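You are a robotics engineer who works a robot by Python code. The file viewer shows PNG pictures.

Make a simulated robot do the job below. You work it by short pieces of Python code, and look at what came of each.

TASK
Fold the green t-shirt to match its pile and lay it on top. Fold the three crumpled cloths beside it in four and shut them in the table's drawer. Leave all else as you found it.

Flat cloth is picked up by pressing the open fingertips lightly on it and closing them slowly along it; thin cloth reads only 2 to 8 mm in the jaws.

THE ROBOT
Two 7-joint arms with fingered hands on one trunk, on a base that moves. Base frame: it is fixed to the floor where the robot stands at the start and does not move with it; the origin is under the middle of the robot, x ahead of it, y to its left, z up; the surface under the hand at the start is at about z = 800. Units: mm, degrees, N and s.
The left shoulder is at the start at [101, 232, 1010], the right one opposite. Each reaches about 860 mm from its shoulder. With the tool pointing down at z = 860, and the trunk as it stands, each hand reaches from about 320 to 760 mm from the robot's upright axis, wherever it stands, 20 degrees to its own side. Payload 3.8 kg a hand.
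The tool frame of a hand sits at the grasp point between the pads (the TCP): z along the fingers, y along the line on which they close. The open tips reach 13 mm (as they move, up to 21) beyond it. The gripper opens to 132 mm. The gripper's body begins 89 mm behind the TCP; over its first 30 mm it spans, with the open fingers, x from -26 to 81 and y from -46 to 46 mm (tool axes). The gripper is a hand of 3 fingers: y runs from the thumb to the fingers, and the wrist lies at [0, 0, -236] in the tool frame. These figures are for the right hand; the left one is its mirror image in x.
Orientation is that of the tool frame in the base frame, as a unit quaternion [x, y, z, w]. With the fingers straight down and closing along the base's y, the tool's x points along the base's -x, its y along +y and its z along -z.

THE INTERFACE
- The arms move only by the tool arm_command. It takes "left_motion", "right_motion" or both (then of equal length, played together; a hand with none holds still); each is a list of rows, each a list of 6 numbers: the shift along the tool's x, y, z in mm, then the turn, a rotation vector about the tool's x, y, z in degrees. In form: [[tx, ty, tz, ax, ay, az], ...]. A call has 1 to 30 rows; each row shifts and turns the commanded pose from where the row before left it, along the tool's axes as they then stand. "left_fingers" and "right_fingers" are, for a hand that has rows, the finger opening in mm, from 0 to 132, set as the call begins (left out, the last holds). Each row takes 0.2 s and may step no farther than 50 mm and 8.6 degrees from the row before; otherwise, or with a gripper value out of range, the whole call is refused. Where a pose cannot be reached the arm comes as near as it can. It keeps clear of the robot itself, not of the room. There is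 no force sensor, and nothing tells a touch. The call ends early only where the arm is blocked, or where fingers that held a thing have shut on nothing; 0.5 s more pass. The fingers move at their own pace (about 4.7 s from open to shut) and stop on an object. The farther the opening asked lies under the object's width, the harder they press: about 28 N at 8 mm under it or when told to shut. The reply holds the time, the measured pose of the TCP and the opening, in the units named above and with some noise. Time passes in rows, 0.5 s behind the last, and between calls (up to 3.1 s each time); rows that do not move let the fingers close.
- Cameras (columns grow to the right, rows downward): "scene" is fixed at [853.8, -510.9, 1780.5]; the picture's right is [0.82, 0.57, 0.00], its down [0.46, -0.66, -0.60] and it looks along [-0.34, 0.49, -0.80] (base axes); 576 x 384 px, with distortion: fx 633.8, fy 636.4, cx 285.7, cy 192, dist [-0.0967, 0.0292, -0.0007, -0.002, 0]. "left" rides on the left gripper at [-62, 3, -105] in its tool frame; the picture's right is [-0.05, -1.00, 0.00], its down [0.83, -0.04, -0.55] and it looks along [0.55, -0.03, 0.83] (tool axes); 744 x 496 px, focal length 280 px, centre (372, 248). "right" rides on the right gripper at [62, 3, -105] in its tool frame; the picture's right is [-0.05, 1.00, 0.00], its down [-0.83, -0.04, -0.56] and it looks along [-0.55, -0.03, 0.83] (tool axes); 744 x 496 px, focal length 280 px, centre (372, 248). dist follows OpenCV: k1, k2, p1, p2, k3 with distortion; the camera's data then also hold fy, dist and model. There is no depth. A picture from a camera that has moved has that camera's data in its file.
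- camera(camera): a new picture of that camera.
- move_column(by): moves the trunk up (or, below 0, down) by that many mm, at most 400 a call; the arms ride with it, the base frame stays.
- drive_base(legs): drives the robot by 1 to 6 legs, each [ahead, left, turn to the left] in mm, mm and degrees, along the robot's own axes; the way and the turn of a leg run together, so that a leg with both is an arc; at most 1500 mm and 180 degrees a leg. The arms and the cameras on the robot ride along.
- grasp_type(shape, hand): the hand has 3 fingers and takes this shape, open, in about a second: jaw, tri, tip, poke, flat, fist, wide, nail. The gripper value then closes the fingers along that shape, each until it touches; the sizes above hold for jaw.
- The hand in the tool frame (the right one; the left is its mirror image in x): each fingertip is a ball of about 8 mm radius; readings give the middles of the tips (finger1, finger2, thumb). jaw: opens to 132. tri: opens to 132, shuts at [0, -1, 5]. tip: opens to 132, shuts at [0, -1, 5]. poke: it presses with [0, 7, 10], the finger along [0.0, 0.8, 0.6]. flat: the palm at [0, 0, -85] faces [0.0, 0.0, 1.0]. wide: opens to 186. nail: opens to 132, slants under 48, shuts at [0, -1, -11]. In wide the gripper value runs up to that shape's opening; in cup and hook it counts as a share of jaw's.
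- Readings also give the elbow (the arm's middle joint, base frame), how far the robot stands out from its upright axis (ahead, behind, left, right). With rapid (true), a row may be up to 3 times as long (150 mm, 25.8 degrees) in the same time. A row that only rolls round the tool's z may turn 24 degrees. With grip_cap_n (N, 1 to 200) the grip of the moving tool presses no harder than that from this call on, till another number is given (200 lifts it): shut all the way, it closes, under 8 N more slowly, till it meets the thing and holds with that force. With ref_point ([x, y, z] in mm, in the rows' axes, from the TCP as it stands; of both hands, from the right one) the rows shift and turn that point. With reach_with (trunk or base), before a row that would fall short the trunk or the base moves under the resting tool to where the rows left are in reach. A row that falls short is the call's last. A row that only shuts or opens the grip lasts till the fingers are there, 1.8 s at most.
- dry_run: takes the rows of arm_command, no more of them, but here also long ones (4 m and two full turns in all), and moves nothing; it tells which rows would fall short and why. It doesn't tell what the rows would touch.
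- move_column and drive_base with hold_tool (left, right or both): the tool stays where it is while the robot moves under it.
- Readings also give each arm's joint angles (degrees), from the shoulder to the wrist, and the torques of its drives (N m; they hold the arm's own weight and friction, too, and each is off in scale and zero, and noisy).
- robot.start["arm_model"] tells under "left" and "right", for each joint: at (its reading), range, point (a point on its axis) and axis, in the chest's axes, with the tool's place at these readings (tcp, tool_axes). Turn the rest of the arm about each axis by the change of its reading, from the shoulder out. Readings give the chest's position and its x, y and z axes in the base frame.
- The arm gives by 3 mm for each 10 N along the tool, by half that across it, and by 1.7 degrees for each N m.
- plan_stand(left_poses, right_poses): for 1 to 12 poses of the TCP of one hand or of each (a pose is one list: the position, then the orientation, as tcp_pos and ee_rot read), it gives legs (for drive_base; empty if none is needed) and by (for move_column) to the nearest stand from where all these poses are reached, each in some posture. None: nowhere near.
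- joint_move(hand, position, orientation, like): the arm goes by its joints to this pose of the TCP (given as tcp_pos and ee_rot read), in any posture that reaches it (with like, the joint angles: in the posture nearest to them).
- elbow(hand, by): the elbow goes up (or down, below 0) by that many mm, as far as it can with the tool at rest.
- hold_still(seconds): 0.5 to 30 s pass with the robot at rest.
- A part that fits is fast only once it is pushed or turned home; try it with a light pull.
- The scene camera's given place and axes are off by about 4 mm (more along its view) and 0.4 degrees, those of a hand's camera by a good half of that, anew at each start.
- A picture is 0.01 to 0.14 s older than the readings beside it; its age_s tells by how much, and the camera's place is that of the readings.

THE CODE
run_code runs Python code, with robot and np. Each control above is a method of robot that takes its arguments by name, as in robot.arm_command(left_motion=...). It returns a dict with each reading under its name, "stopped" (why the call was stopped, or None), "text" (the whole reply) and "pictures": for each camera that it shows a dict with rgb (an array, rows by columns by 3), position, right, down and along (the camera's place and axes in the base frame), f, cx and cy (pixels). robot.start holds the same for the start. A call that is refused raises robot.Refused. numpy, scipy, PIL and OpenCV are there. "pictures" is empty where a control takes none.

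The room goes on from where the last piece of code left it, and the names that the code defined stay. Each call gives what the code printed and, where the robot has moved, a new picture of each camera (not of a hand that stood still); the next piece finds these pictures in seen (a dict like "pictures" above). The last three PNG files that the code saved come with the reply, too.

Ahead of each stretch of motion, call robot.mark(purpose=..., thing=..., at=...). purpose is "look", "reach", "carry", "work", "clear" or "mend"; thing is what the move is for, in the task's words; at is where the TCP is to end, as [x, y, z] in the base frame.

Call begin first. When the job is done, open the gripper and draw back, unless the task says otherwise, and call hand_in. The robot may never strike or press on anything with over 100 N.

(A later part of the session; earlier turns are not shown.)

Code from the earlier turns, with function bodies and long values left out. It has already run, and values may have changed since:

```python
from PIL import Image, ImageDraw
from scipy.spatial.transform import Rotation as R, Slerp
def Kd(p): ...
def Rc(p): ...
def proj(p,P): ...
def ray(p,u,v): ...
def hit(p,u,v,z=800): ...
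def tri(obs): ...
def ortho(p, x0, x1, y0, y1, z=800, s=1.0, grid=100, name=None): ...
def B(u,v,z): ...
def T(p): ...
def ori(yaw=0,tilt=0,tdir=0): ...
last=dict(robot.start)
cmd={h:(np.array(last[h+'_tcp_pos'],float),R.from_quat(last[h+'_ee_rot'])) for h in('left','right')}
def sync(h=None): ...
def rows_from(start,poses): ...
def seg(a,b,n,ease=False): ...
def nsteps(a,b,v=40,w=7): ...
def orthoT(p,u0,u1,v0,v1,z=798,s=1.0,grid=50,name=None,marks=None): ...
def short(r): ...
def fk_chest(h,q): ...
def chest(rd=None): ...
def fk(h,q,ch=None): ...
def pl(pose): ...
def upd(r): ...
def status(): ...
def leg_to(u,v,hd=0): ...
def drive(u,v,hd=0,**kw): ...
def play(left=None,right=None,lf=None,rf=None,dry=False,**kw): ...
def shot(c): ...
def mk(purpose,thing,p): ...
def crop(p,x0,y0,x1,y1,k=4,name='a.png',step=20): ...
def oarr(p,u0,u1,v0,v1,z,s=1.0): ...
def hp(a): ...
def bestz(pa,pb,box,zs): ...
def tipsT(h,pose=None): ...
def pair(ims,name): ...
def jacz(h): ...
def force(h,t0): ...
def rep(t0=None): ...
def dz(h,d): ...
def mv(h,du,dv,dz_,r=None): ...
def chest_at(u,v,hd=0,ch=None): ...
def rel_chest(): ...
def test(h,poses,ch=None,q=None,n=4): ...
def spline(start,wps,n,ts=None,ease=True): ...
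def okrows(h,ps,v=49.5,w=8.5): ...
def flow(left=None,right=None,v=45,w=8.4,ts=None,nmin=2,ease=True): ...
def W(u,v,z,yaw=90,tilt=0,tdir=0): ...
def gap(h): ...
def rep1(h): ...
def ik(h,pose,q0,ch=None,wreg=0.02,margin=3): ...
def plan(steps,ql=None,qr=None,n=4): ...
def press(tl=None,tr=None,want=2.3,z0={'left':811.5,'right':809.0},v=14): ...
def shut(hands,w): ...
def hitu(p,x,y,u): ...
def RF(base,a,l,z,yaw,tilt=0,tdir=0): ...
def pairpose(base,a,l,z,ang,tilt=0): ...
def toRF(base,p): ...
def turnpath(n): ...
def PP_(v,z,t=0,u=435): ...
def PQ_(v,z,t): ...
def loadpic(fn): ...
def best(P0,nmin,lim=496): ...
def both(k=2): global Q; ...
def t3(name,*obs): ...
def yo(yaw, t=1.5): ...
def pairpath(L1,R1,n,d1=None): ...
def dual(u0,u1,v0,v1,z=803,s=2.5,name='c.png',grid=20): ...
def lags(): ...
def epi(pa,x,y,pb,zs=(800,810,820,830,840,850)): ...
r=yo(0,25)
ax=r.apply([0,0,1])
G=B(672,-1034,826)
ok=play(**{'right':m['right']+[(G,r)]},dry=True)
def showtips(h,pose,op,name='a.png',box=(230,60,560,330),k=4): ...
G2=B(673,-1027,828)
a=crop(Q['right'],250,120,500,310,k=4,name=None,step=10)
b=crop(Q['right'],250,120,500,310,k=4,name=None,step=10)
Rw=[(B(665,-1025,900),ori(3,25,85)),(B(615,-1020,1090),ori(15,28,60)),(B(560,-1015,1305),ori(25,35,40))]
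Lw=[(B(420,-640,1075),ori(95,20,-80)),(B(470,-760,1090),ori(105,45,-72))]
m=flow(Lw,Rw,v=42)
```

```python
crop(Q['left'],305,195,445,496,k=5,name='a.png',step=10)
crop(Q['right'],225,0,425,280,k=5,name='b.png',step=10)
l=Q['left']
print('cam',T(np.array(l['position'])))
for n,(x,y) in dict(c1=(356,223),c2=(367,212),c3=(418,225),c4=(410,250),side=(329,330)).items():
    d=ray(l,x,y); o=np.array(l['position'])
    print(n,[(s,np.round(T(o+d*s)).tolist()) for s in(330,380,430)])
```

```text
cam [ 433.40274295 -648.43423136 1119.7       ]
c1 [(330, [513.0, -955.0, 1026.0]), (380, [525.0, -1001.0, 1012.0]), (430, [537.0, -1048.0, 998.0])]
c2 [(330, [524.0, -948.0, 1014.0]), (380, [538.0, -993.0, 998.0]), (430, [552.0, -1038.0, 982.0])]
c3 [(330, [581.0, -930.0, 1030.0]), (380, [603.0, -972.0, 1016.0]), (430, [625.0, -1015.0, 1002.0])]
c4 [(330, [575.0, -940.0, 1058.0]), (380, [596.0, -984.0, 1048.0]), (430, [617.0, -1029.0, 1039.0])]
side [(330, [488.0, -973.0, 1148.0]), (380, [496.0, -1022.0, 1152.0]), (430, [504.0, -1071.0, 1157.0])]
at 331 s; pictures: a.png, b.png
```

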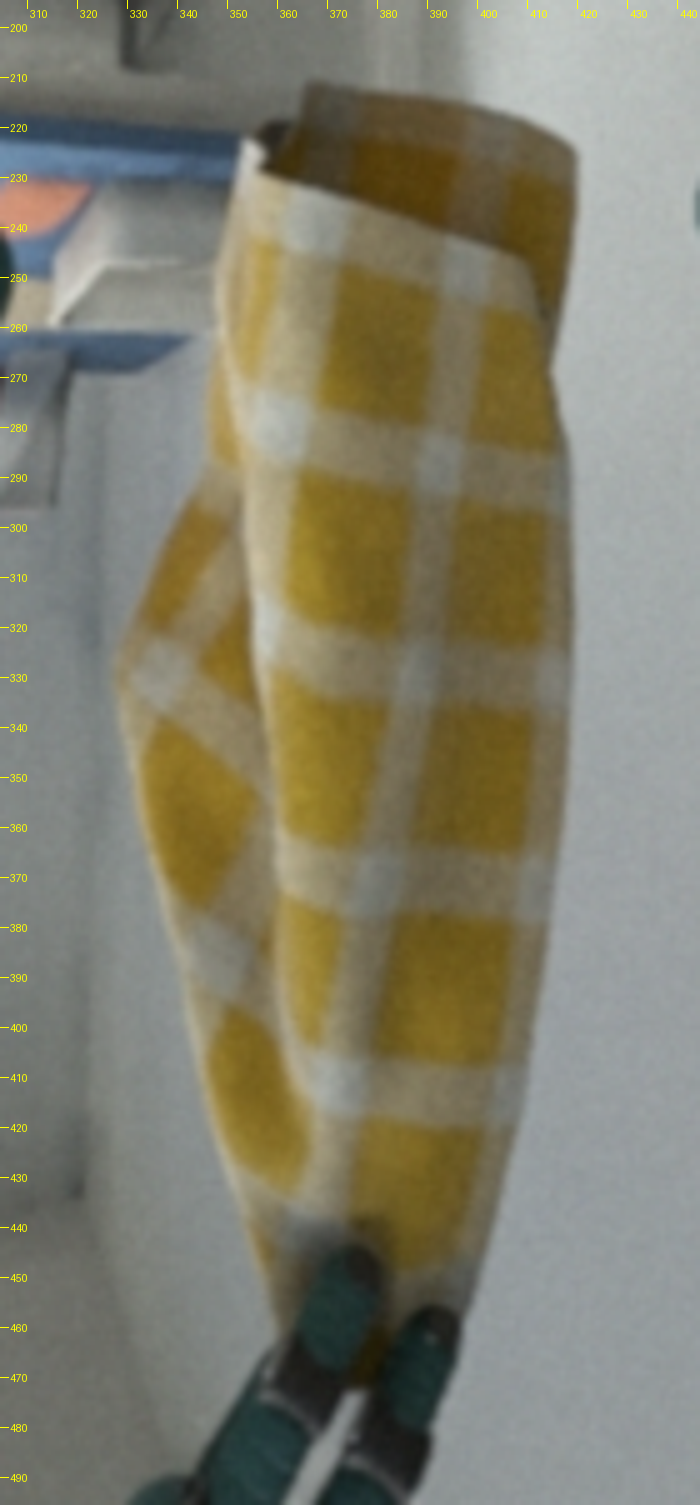

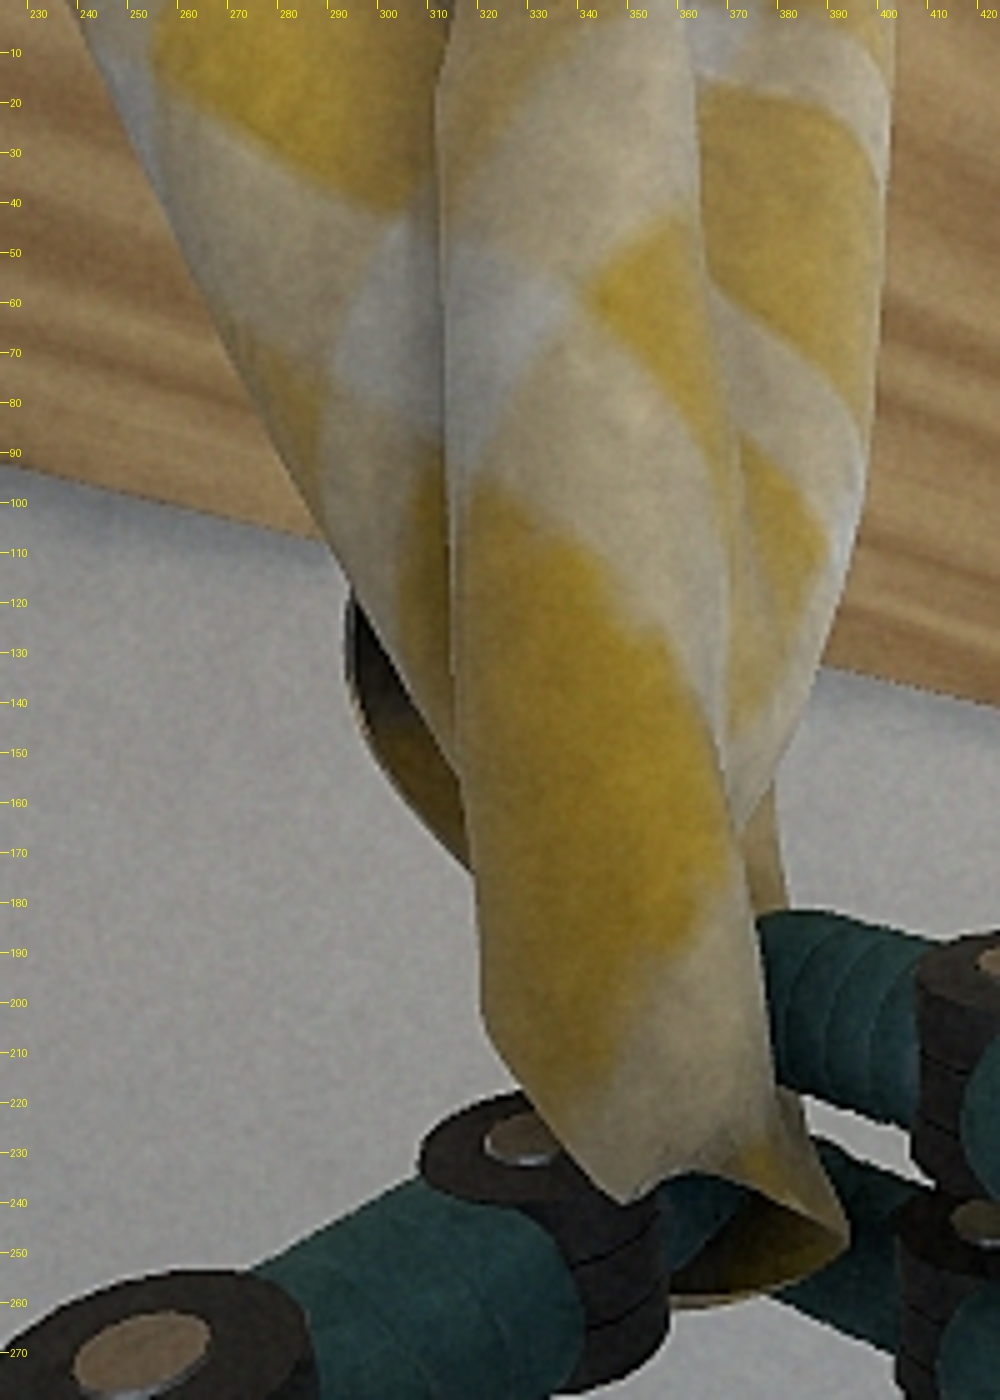

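```python
mk('carry','yellow crumpled cloth',B(380,-250,1270))
drive(-150,-200,0); status()
Rw=[(B(385,-300,1285),ori(25,28,35))]
Lw=[(B(340,-60,1060),ori(92,48,-85))]
m=flow(Lw,Rw,v=35)
if play(**m,dry=True):
    play(**m); status(); print(gap('right'))
both(); Q['scene']=shot('scene'); Y5=dict(Q)
Image.fromarray(Q['left']['rgb']).resize((1488,992),Image.BICUBIC).save('a.png')
Image.fromarray(Q['scene']['rgb']).resize((1728,1152),Image.BICUBIC).save('b.png')
```

```text
t 337.3 base uv [-149.6 -201.6] hd 0.1 chest [-127. -202. 1126.] travel [-423.0, 58.0]
left tcpT [ 355.3 -301.8 1090.3] cmd [ 355.3 -301.8 1090.3] w 59.3 q [120.  48. -76.  86. -51.  56.  51.]
right tcpT [ 342.6 -572.3 1304.9] cmd [ 342.6 -572.3 1304.9] w 0.0 q [145.  96. -76.  86. -72.  98. 115.]
dry: every row is in reach
t 339.9 base uv [-149.5 -201.5] hd 0.1 chest [-127. -202. 1126.] travel [-423.0, 58.0]
left tcpT [ 340.7  -59.5 1059.9] cmd [ 340.  -60. 1060.] w 59.3 q [103.  86. -72. 105. -41.  57.  35.]
right tcpT [ 384.8 -299.6 1285.7] cmd [ 385. -300. 1285.] w 0.0 q [144.  62. -75.  79. -68.  92. 121.]
8.8
at 340 s; pictures: scene, right, left, a.png, b.png
```

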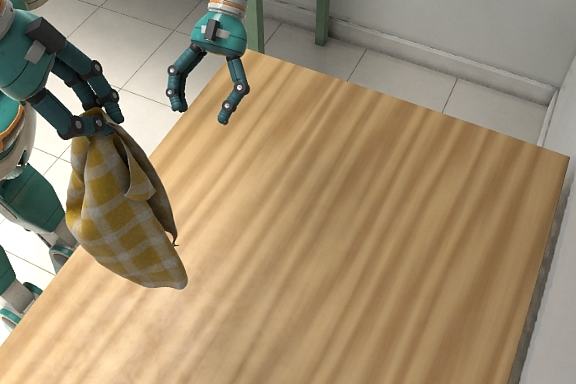

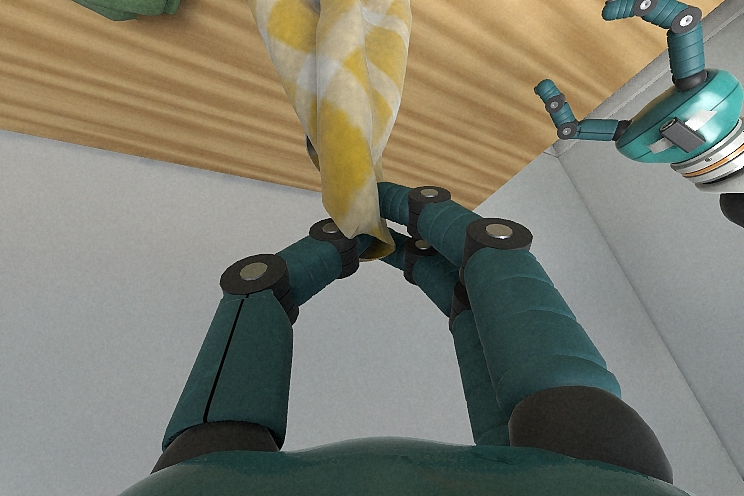

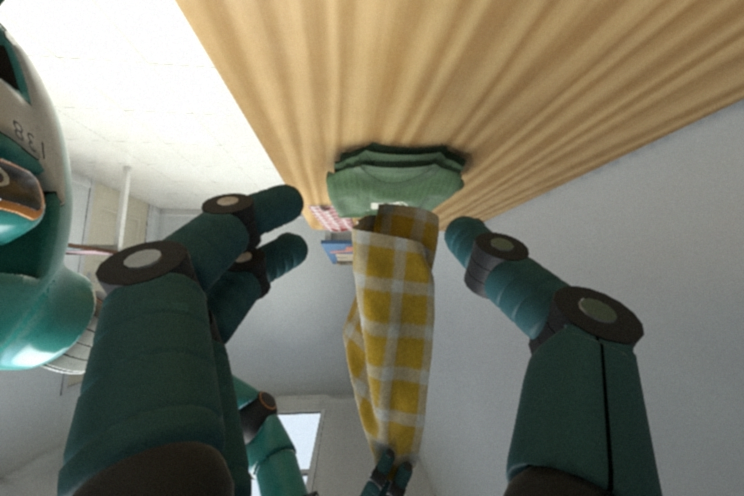

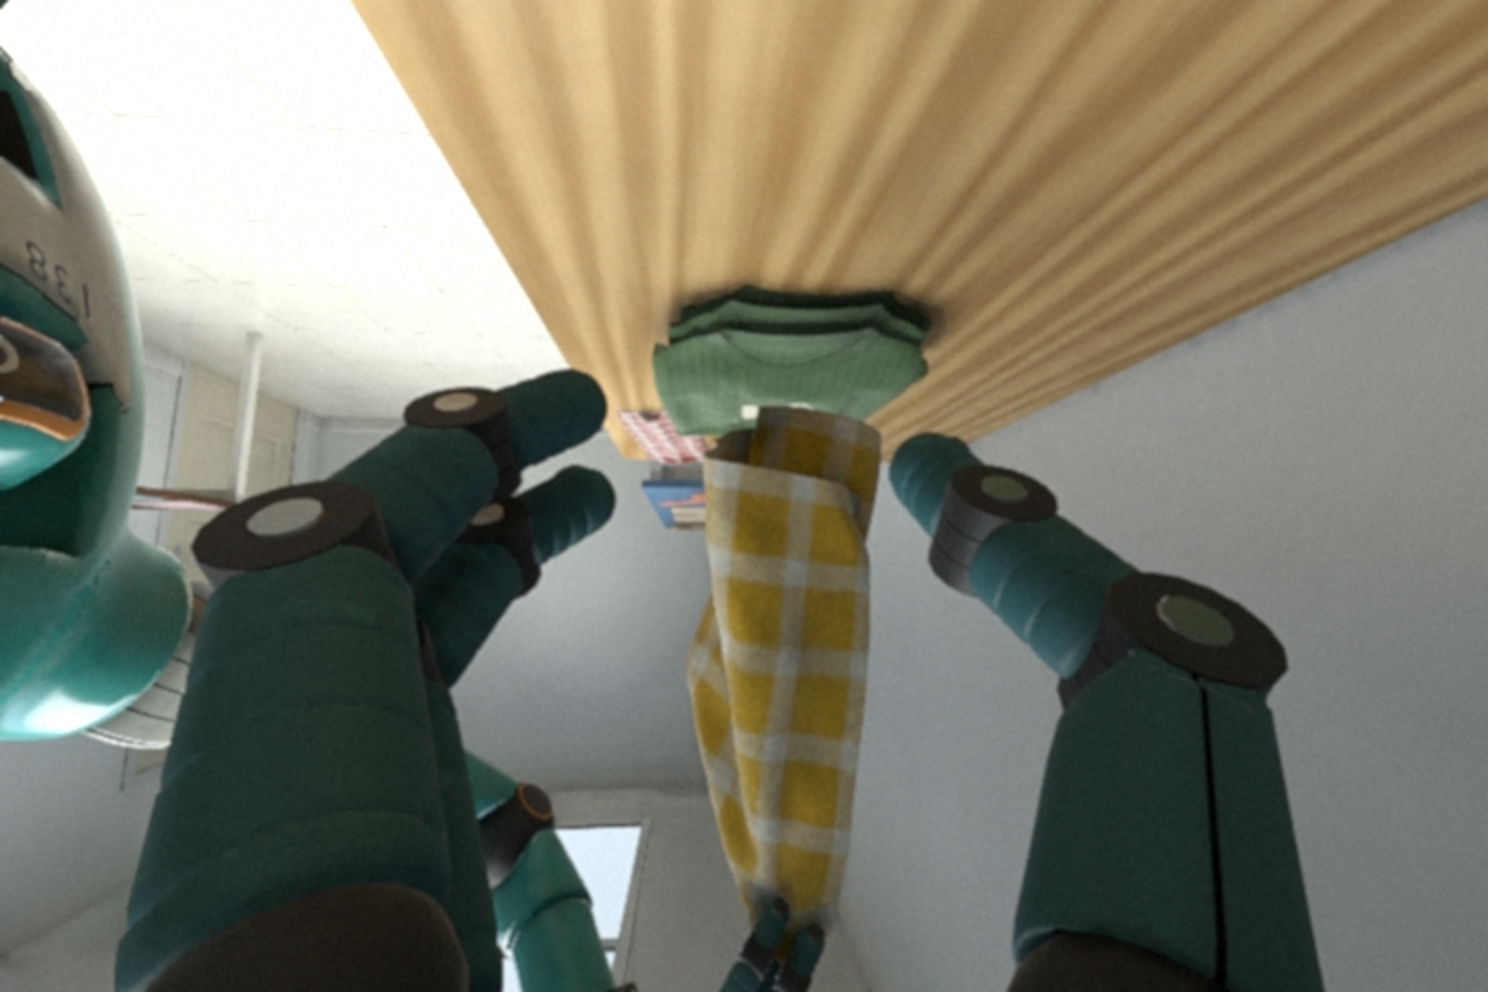

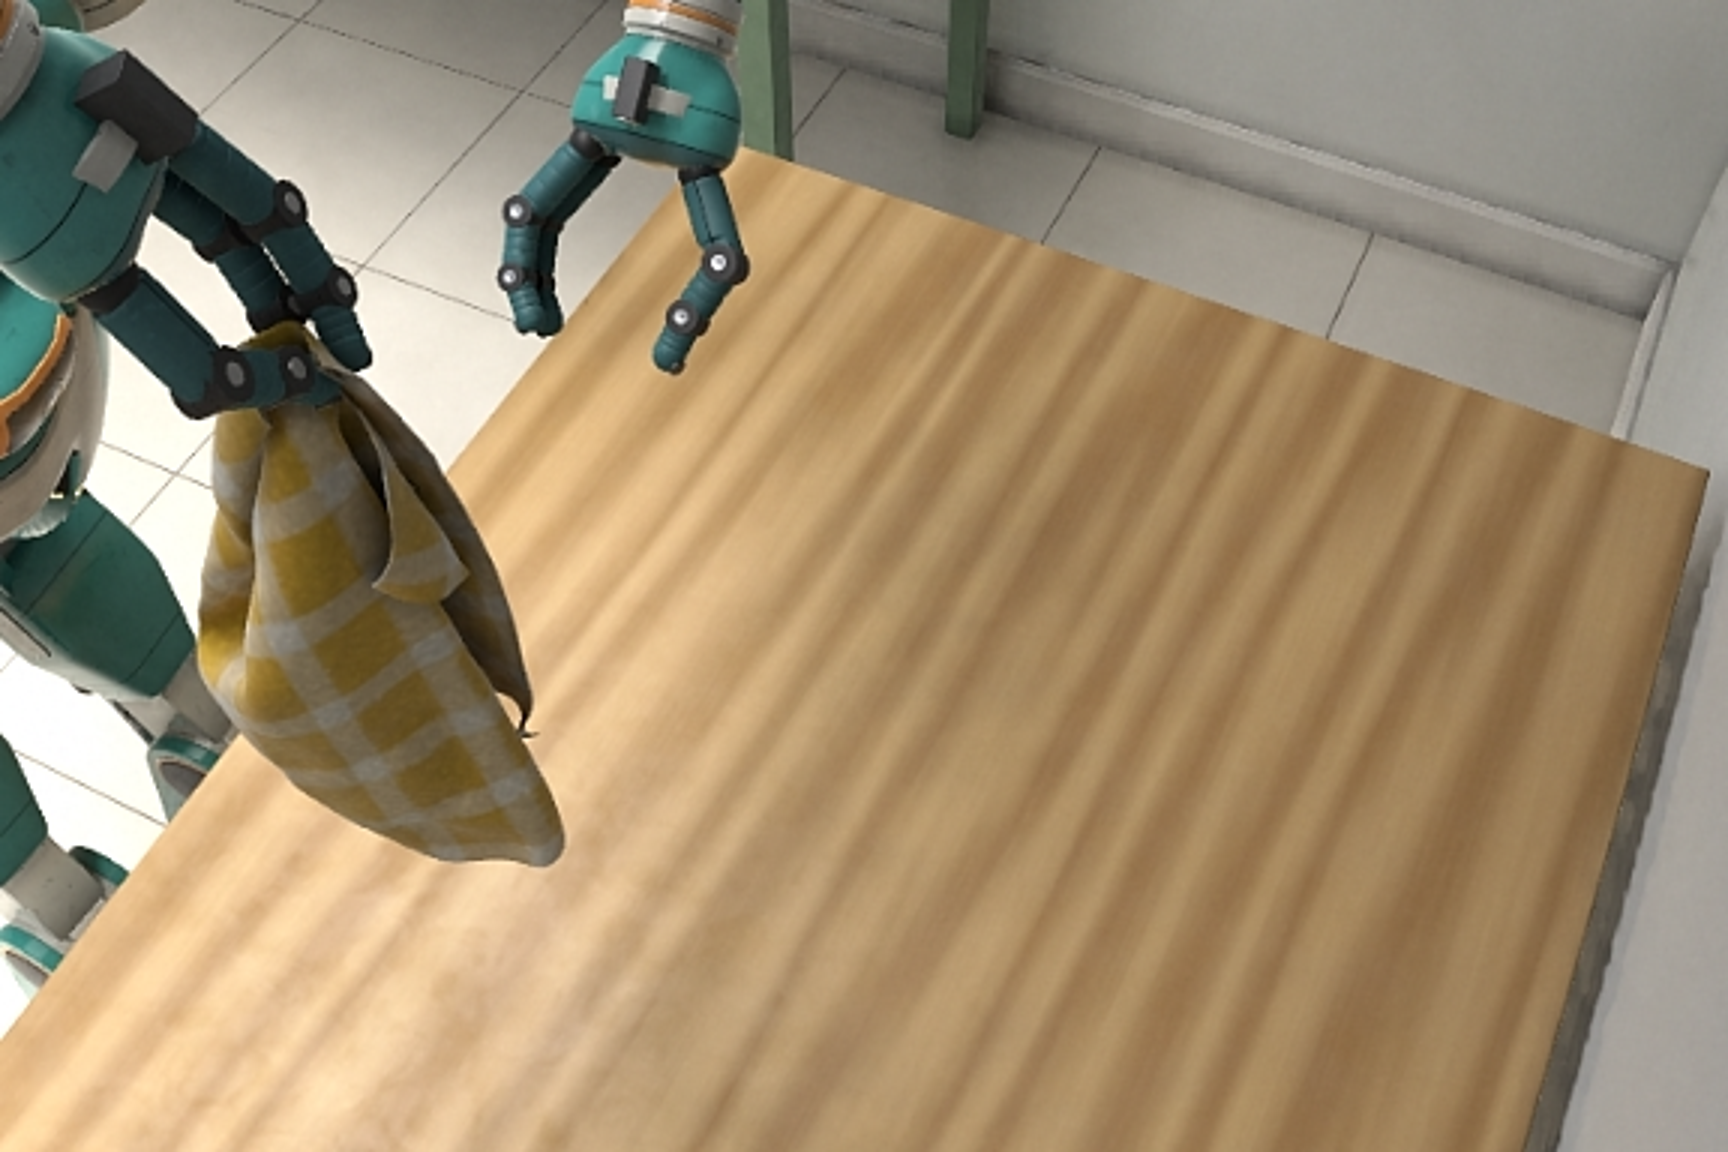

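```python
crop(Q['scene'],55,85,205,300,k=7,name='a.png',step=10)
crop(Q['left'],325,190,455,496,k=5,name='b.png',step=10)
print(last['right_fingertips'])
s=Q['scene']; print('TCP in scene',proj(s,cmd['right'][0]),'left',proj(s,cmd['left'][0]))
t3('K2?',(s,179,244.5),(Q['left'],433,262))
print(epi(s,179,244.5,Q['left'],(980,1000,1020,1040,1060)))
print(epi(s,125,195.5,Q['left'],(1150,1170,1190,1210,1230)),epi(s,125,195.5,Q['right'],(1150,1170,1190,1210,1230)))
print(epi(s,156,191,Q['left'],(1150,1170,1190,1210,1230)),epi(s,156,191,Q['right'],(1150,1170,1190,1210,1230)))
```

```text
[[11.7, 4.2, 5.7], [-11.7, 2.9, 5.7], [0.5, -5.3, 4.5]]
TCP in scene [[108.94752959 117.14041402]] left [[205.56090257 106.57218986]]
K2? [ 435.8 -291.6 1050. ] [[2.7, 0.7], [-2.8, 0.8]]
[(980, [407.6, 201.6]), (1000, [413.5, 220.0]), (1020, [419.1, 237.7]), (1040, [424.5, 254.6]), (1060, [429.7, 270.9])]
[(1150, [385.0, 341.9]), (1170, [393.2, 356.2]), (1190, [401.1, 369.8]), (1210, [408.6, 382.8]), (1230, [415.8, 395.3])] [(1150, [339.8, 46.6]), (1170, [319.4, 77.4]), (1190, [297.9, 109.7]), (1210, [275.4, 143.7]), (1230, [251.7, 179.5])]
[(1150, [413.2, 345.0]), (1170, [420.3, 359.9]), (1190, [427.0, 374.0]), (1210, [433.3, 387.4]), (1230, [439.4, 400.2])] [(1150, [356.0, 101.3]), (1170, [338.7, 126.9]), (1190, [320.5, 153.8]), (1210, [301.3, 182.1]), (1230, [281.0, 212.1])]
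at 340 s; pictures: a.png, b.png
```

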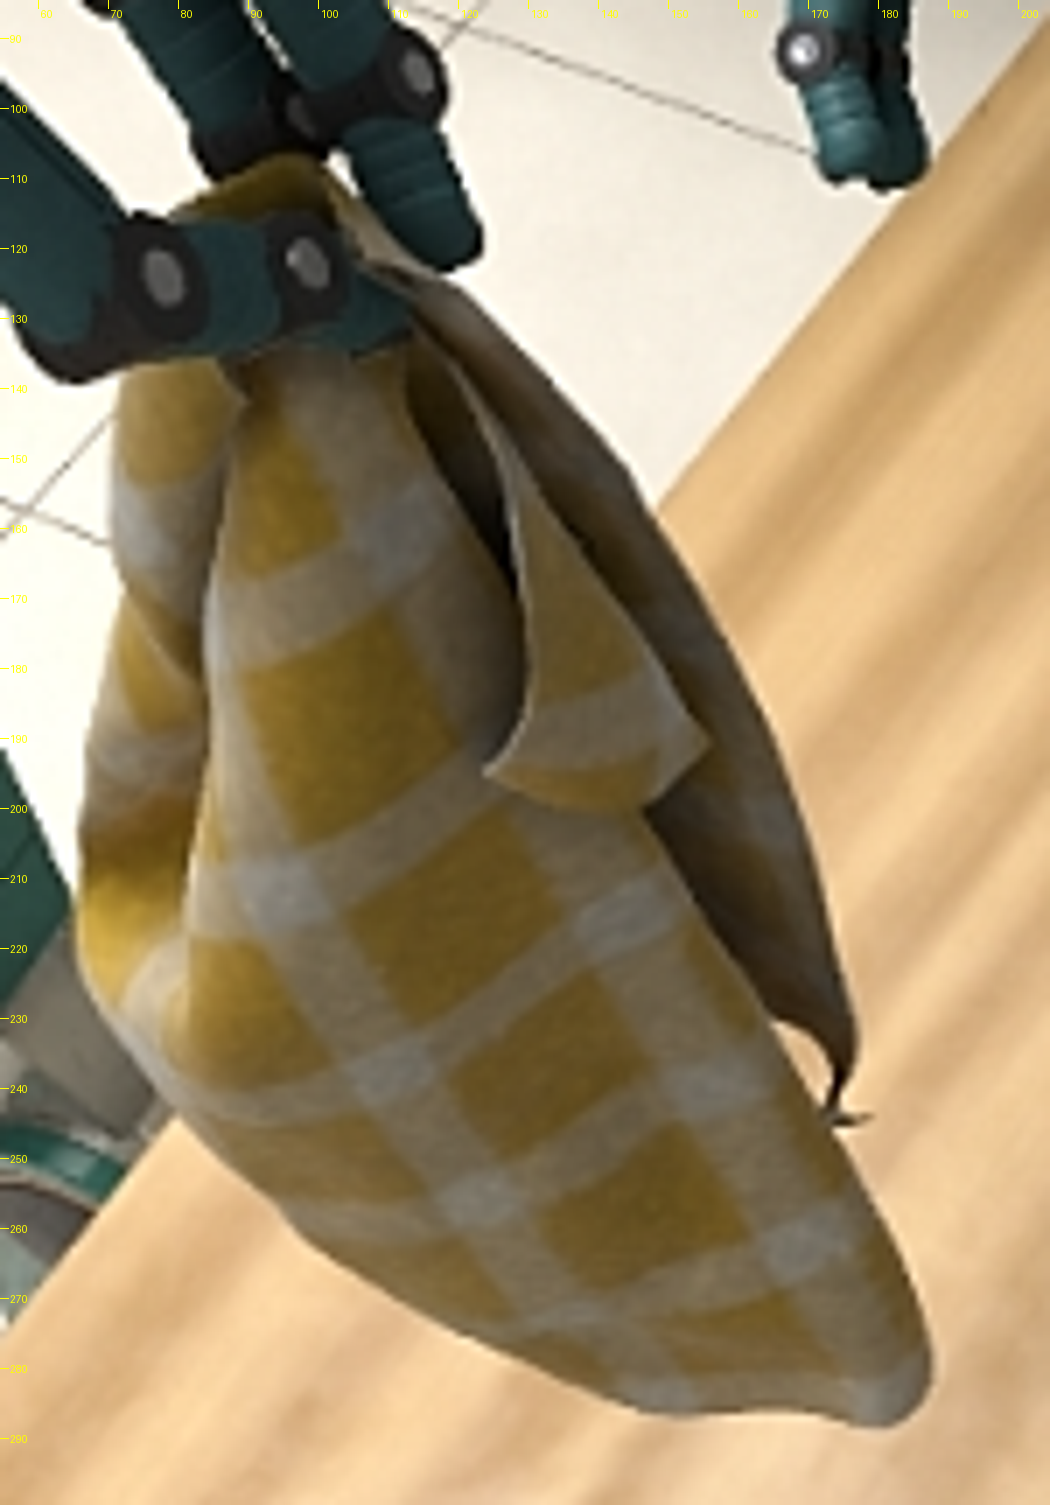

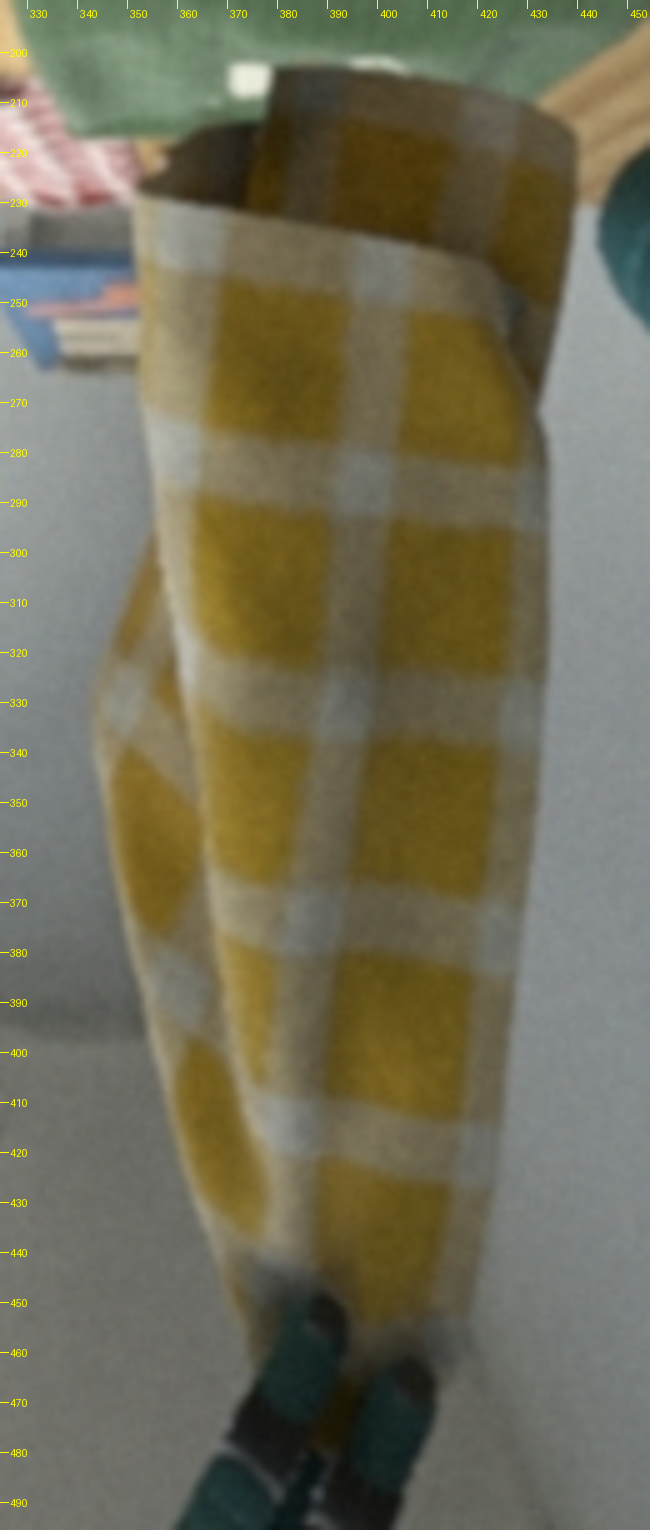

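```python
mk('mend','yellow crumpled cloth',B(385,-270,1285))
Rz=lambda a: R.from_euler('z',a,degrees=True)
Rw=[(B(385,-275,1285),ori(95,25,100))]
Lw=[(B(365,-105,1075),ori(92,50,-86))]
m=flow(Lw,Rw,v=35,w=7)
if play(**m,dry=True):
    play(**m); status(); print(gap('right'))
both(); Q['scene']=shot('scene'); Y6=dict(Q)
crop(Q['left'],280,170,480,496,k=4,name='a.png',step=10)
crop(Q['scene'],40,60,260,310,k=5,name='b.png',step=10)
```

```text
dry: every row is in reach
t 343.0 base uv [-149.6 -201.4] hd 0.1 chest [-127. -202. 1126.] travel [-423.0, 58.0]
left tcpT [ 365.3 -104.5 1074.6] cmd [ 365. -105. 1075.] w 59.3 q [106.  77. -71.  99. -43.  57.  39.]
right tcpT [ 384.1 -274.1 1285. ] cmd [ 385. -275. 1285.] w 0.0 q [138.  44. -65.  41. -58. 114.  41.]
8.8
at 343 s; pictures: scene, right, left, a.png, b.png
```

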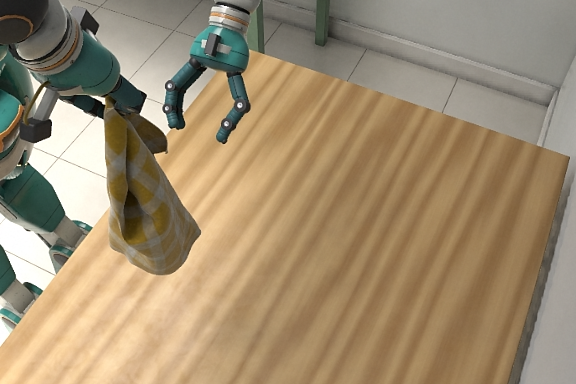

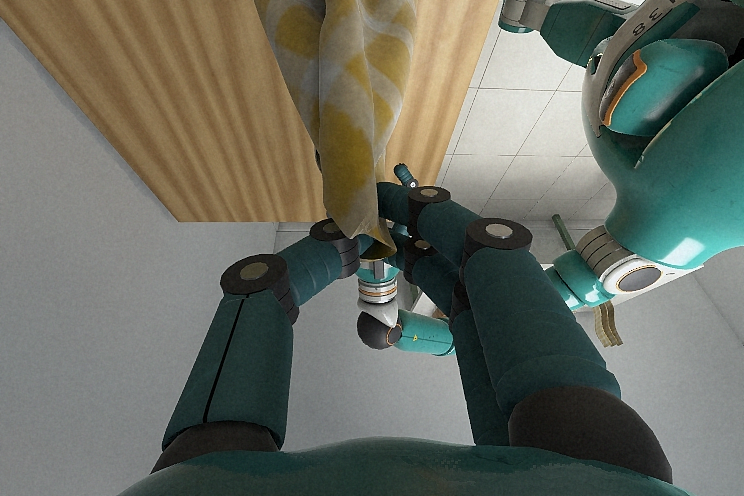

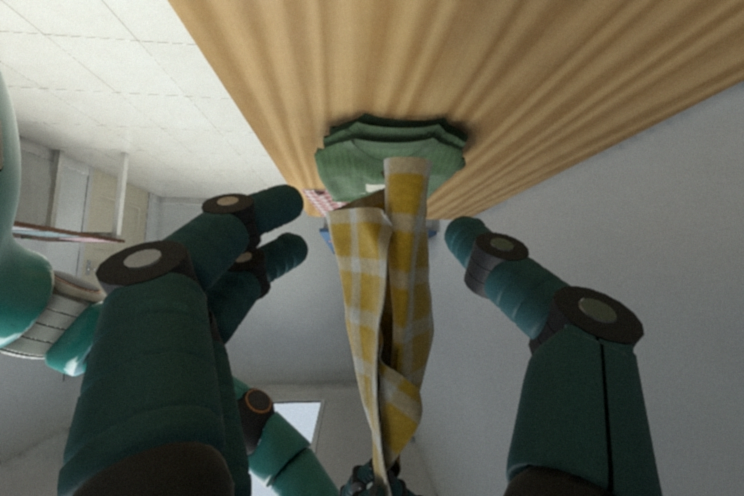

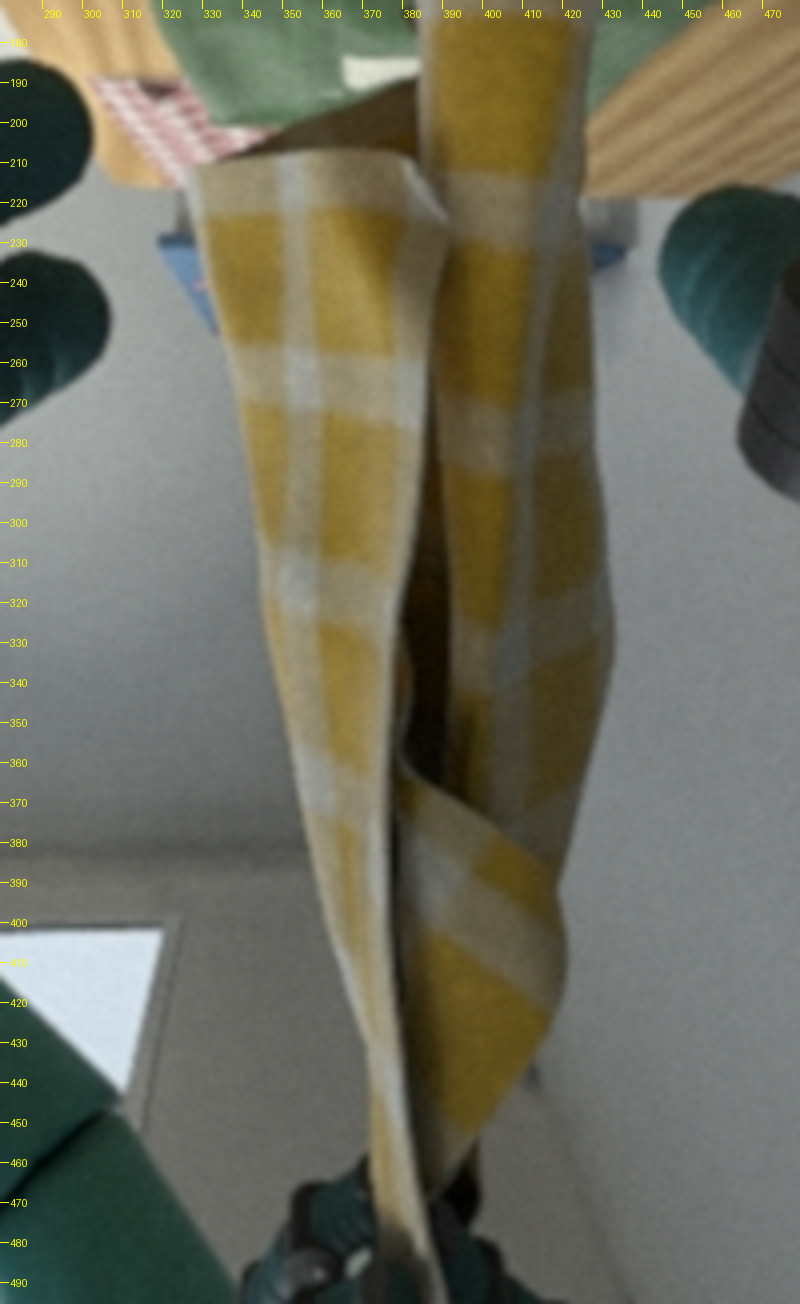

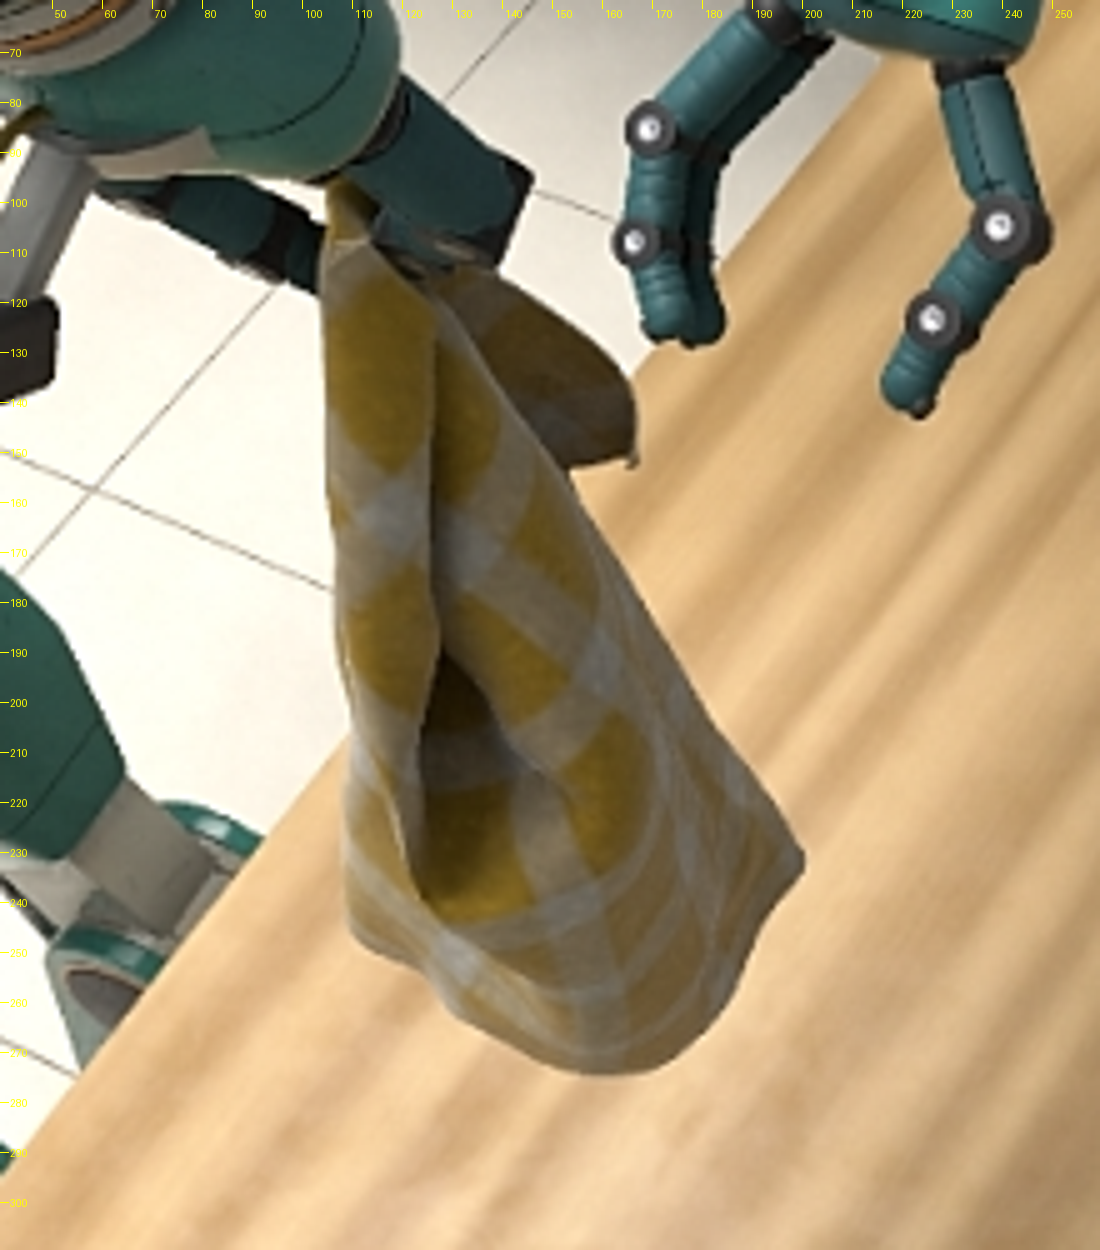

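```python
l=Q['left']
def atdepth(p,x,y,d):
    r=ray(p,x,y); return np.array(p['position'])+r*d/np.dot(r,p['along'])
for n,(x,y,d) in dict(tip=(391,224,245),e=(388,245,256),w1=(386,268,256),w2=(379,320,256),hem=(355,208,290),roll=(405,222,236)).items(): print(n,np.round(T(atdepth(l,x,y,d))))
t3('roll bottom',(l,410,157),(Q['scene'],200,231))
mk('reach','corner of the yellow cloth',B(385,-240,1062))
Lw=[(B(378,-165,1072),ori(90,76,-90))]
m=flow(Lw,None,v=25)
if play(**m,dry=True):
    play(**m,lf=36); status()
Q['left']=shot('left'); Q['scene']=shot('scene'); Y7=dict(Q)
crop(Q['left'],250,40,520,400,k=3,name='a.png',step=10)
```

```text
tip [ 391. -224. 1045.]
e [ 390. -237. 1062.]
w1 [ 388. -240. 1083.]
w2 [ 383. -246. 1130.]
hem [ 359. -269. 1020.]
roll [ 401. -214. 1045.]
roll bottom [ 412.4 -225.7  980.7] [[4.6, -1.5], [-2.8, -0.7]]
dry: every row is in reach
t 344.4 base uv [-149.6 -201.5] hd 0.1 chest [-128. -201. 1127.] travel [-423.0, 58.0]
left tcpT [ 378.4 -164.3 1072.3] cmd [ 378. -165. 1072.] w 35.4 q [ 86.  68. -59.  95. -24.  46.  18.]
right tcpT [ 384.  -274.2 1285.4] cmd [ 385. -275. 1285.] w 0.0 q [138.  44. -65.  41. -58. 114.  41.]
at 344 s; pictures: scene, left, a.png
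```

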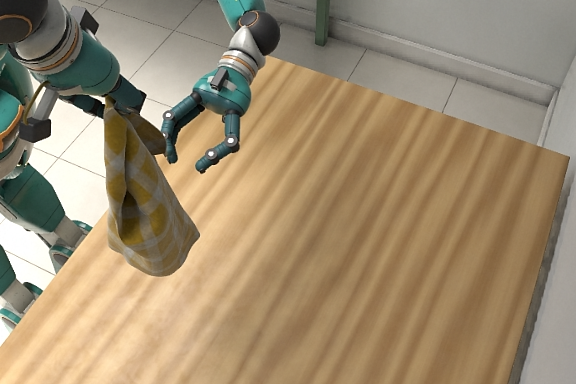

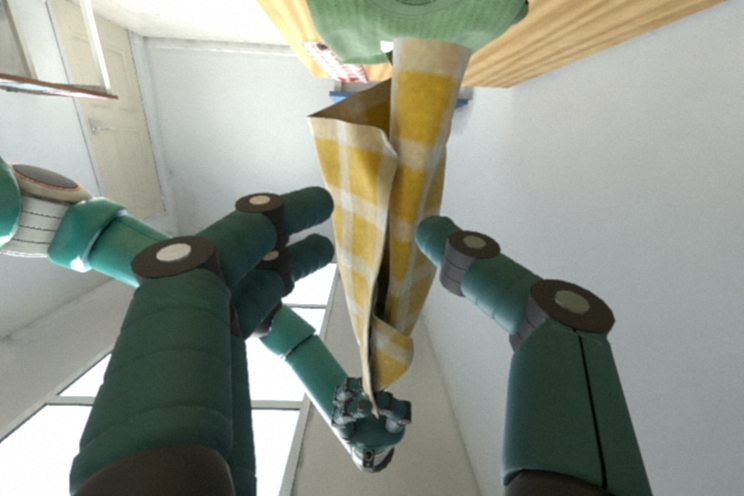

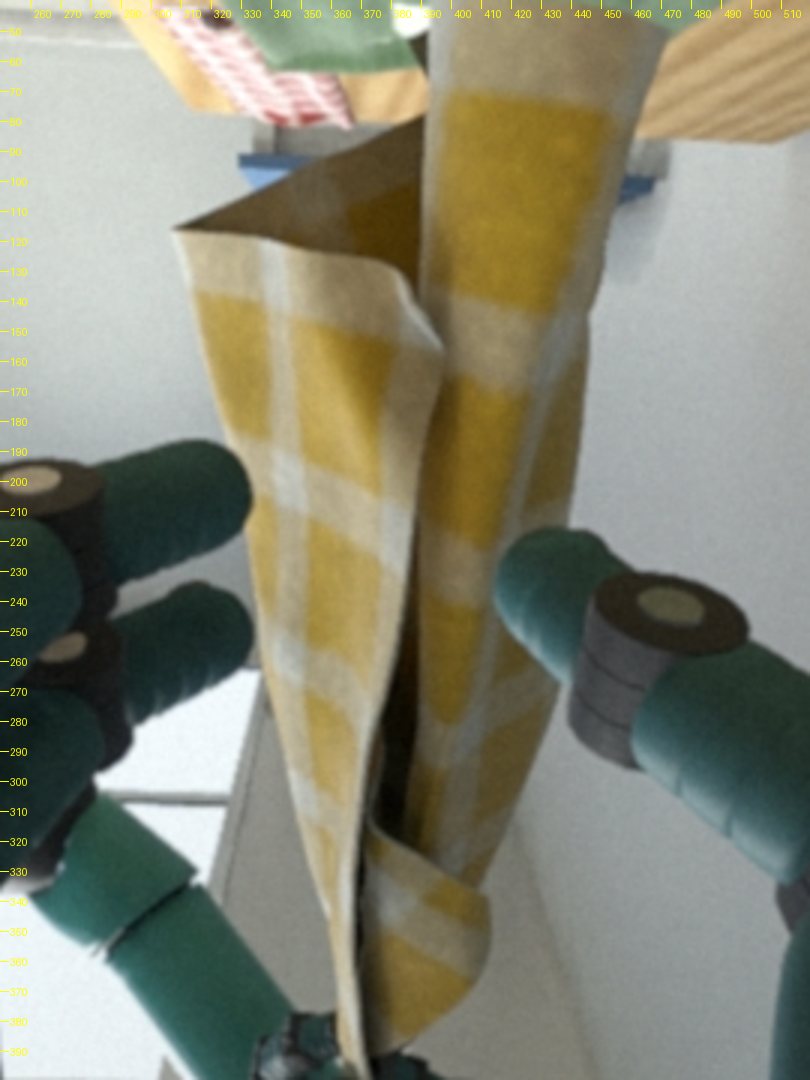

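```python
status()
both()
from PIL import Image
Image.fromarray(Q['left']['rgb']).resize((1488,992)).save('l.png')
Image.fromarray(Q['right']['rgb']).resize((1488,992)).save('r.png')
S=shot('scene')
Image.fromarray(S['rgb']).resize((1152,768)).save('s.png')
```

```text
t 344.4 base uv [-149.6 -201.5] hd 0.1 chest [-128. -201. 1127.] travel [-423.0, 58.0]
left tcpT [ 378.4 -164.3 1072.3] cmd [ 378. -165. 1072.] w 35.4 q [ 86.  68. -59.  95. -24.  46.  18.]
right tcpT [ 384.  -274.2 1285.4] cmd [ 385. -275. 1285.] w 0.0 q [138.  44. -65.  41. -58. 114.  41.]
at 345 s; pictures: l.png, r.png, s.png
```

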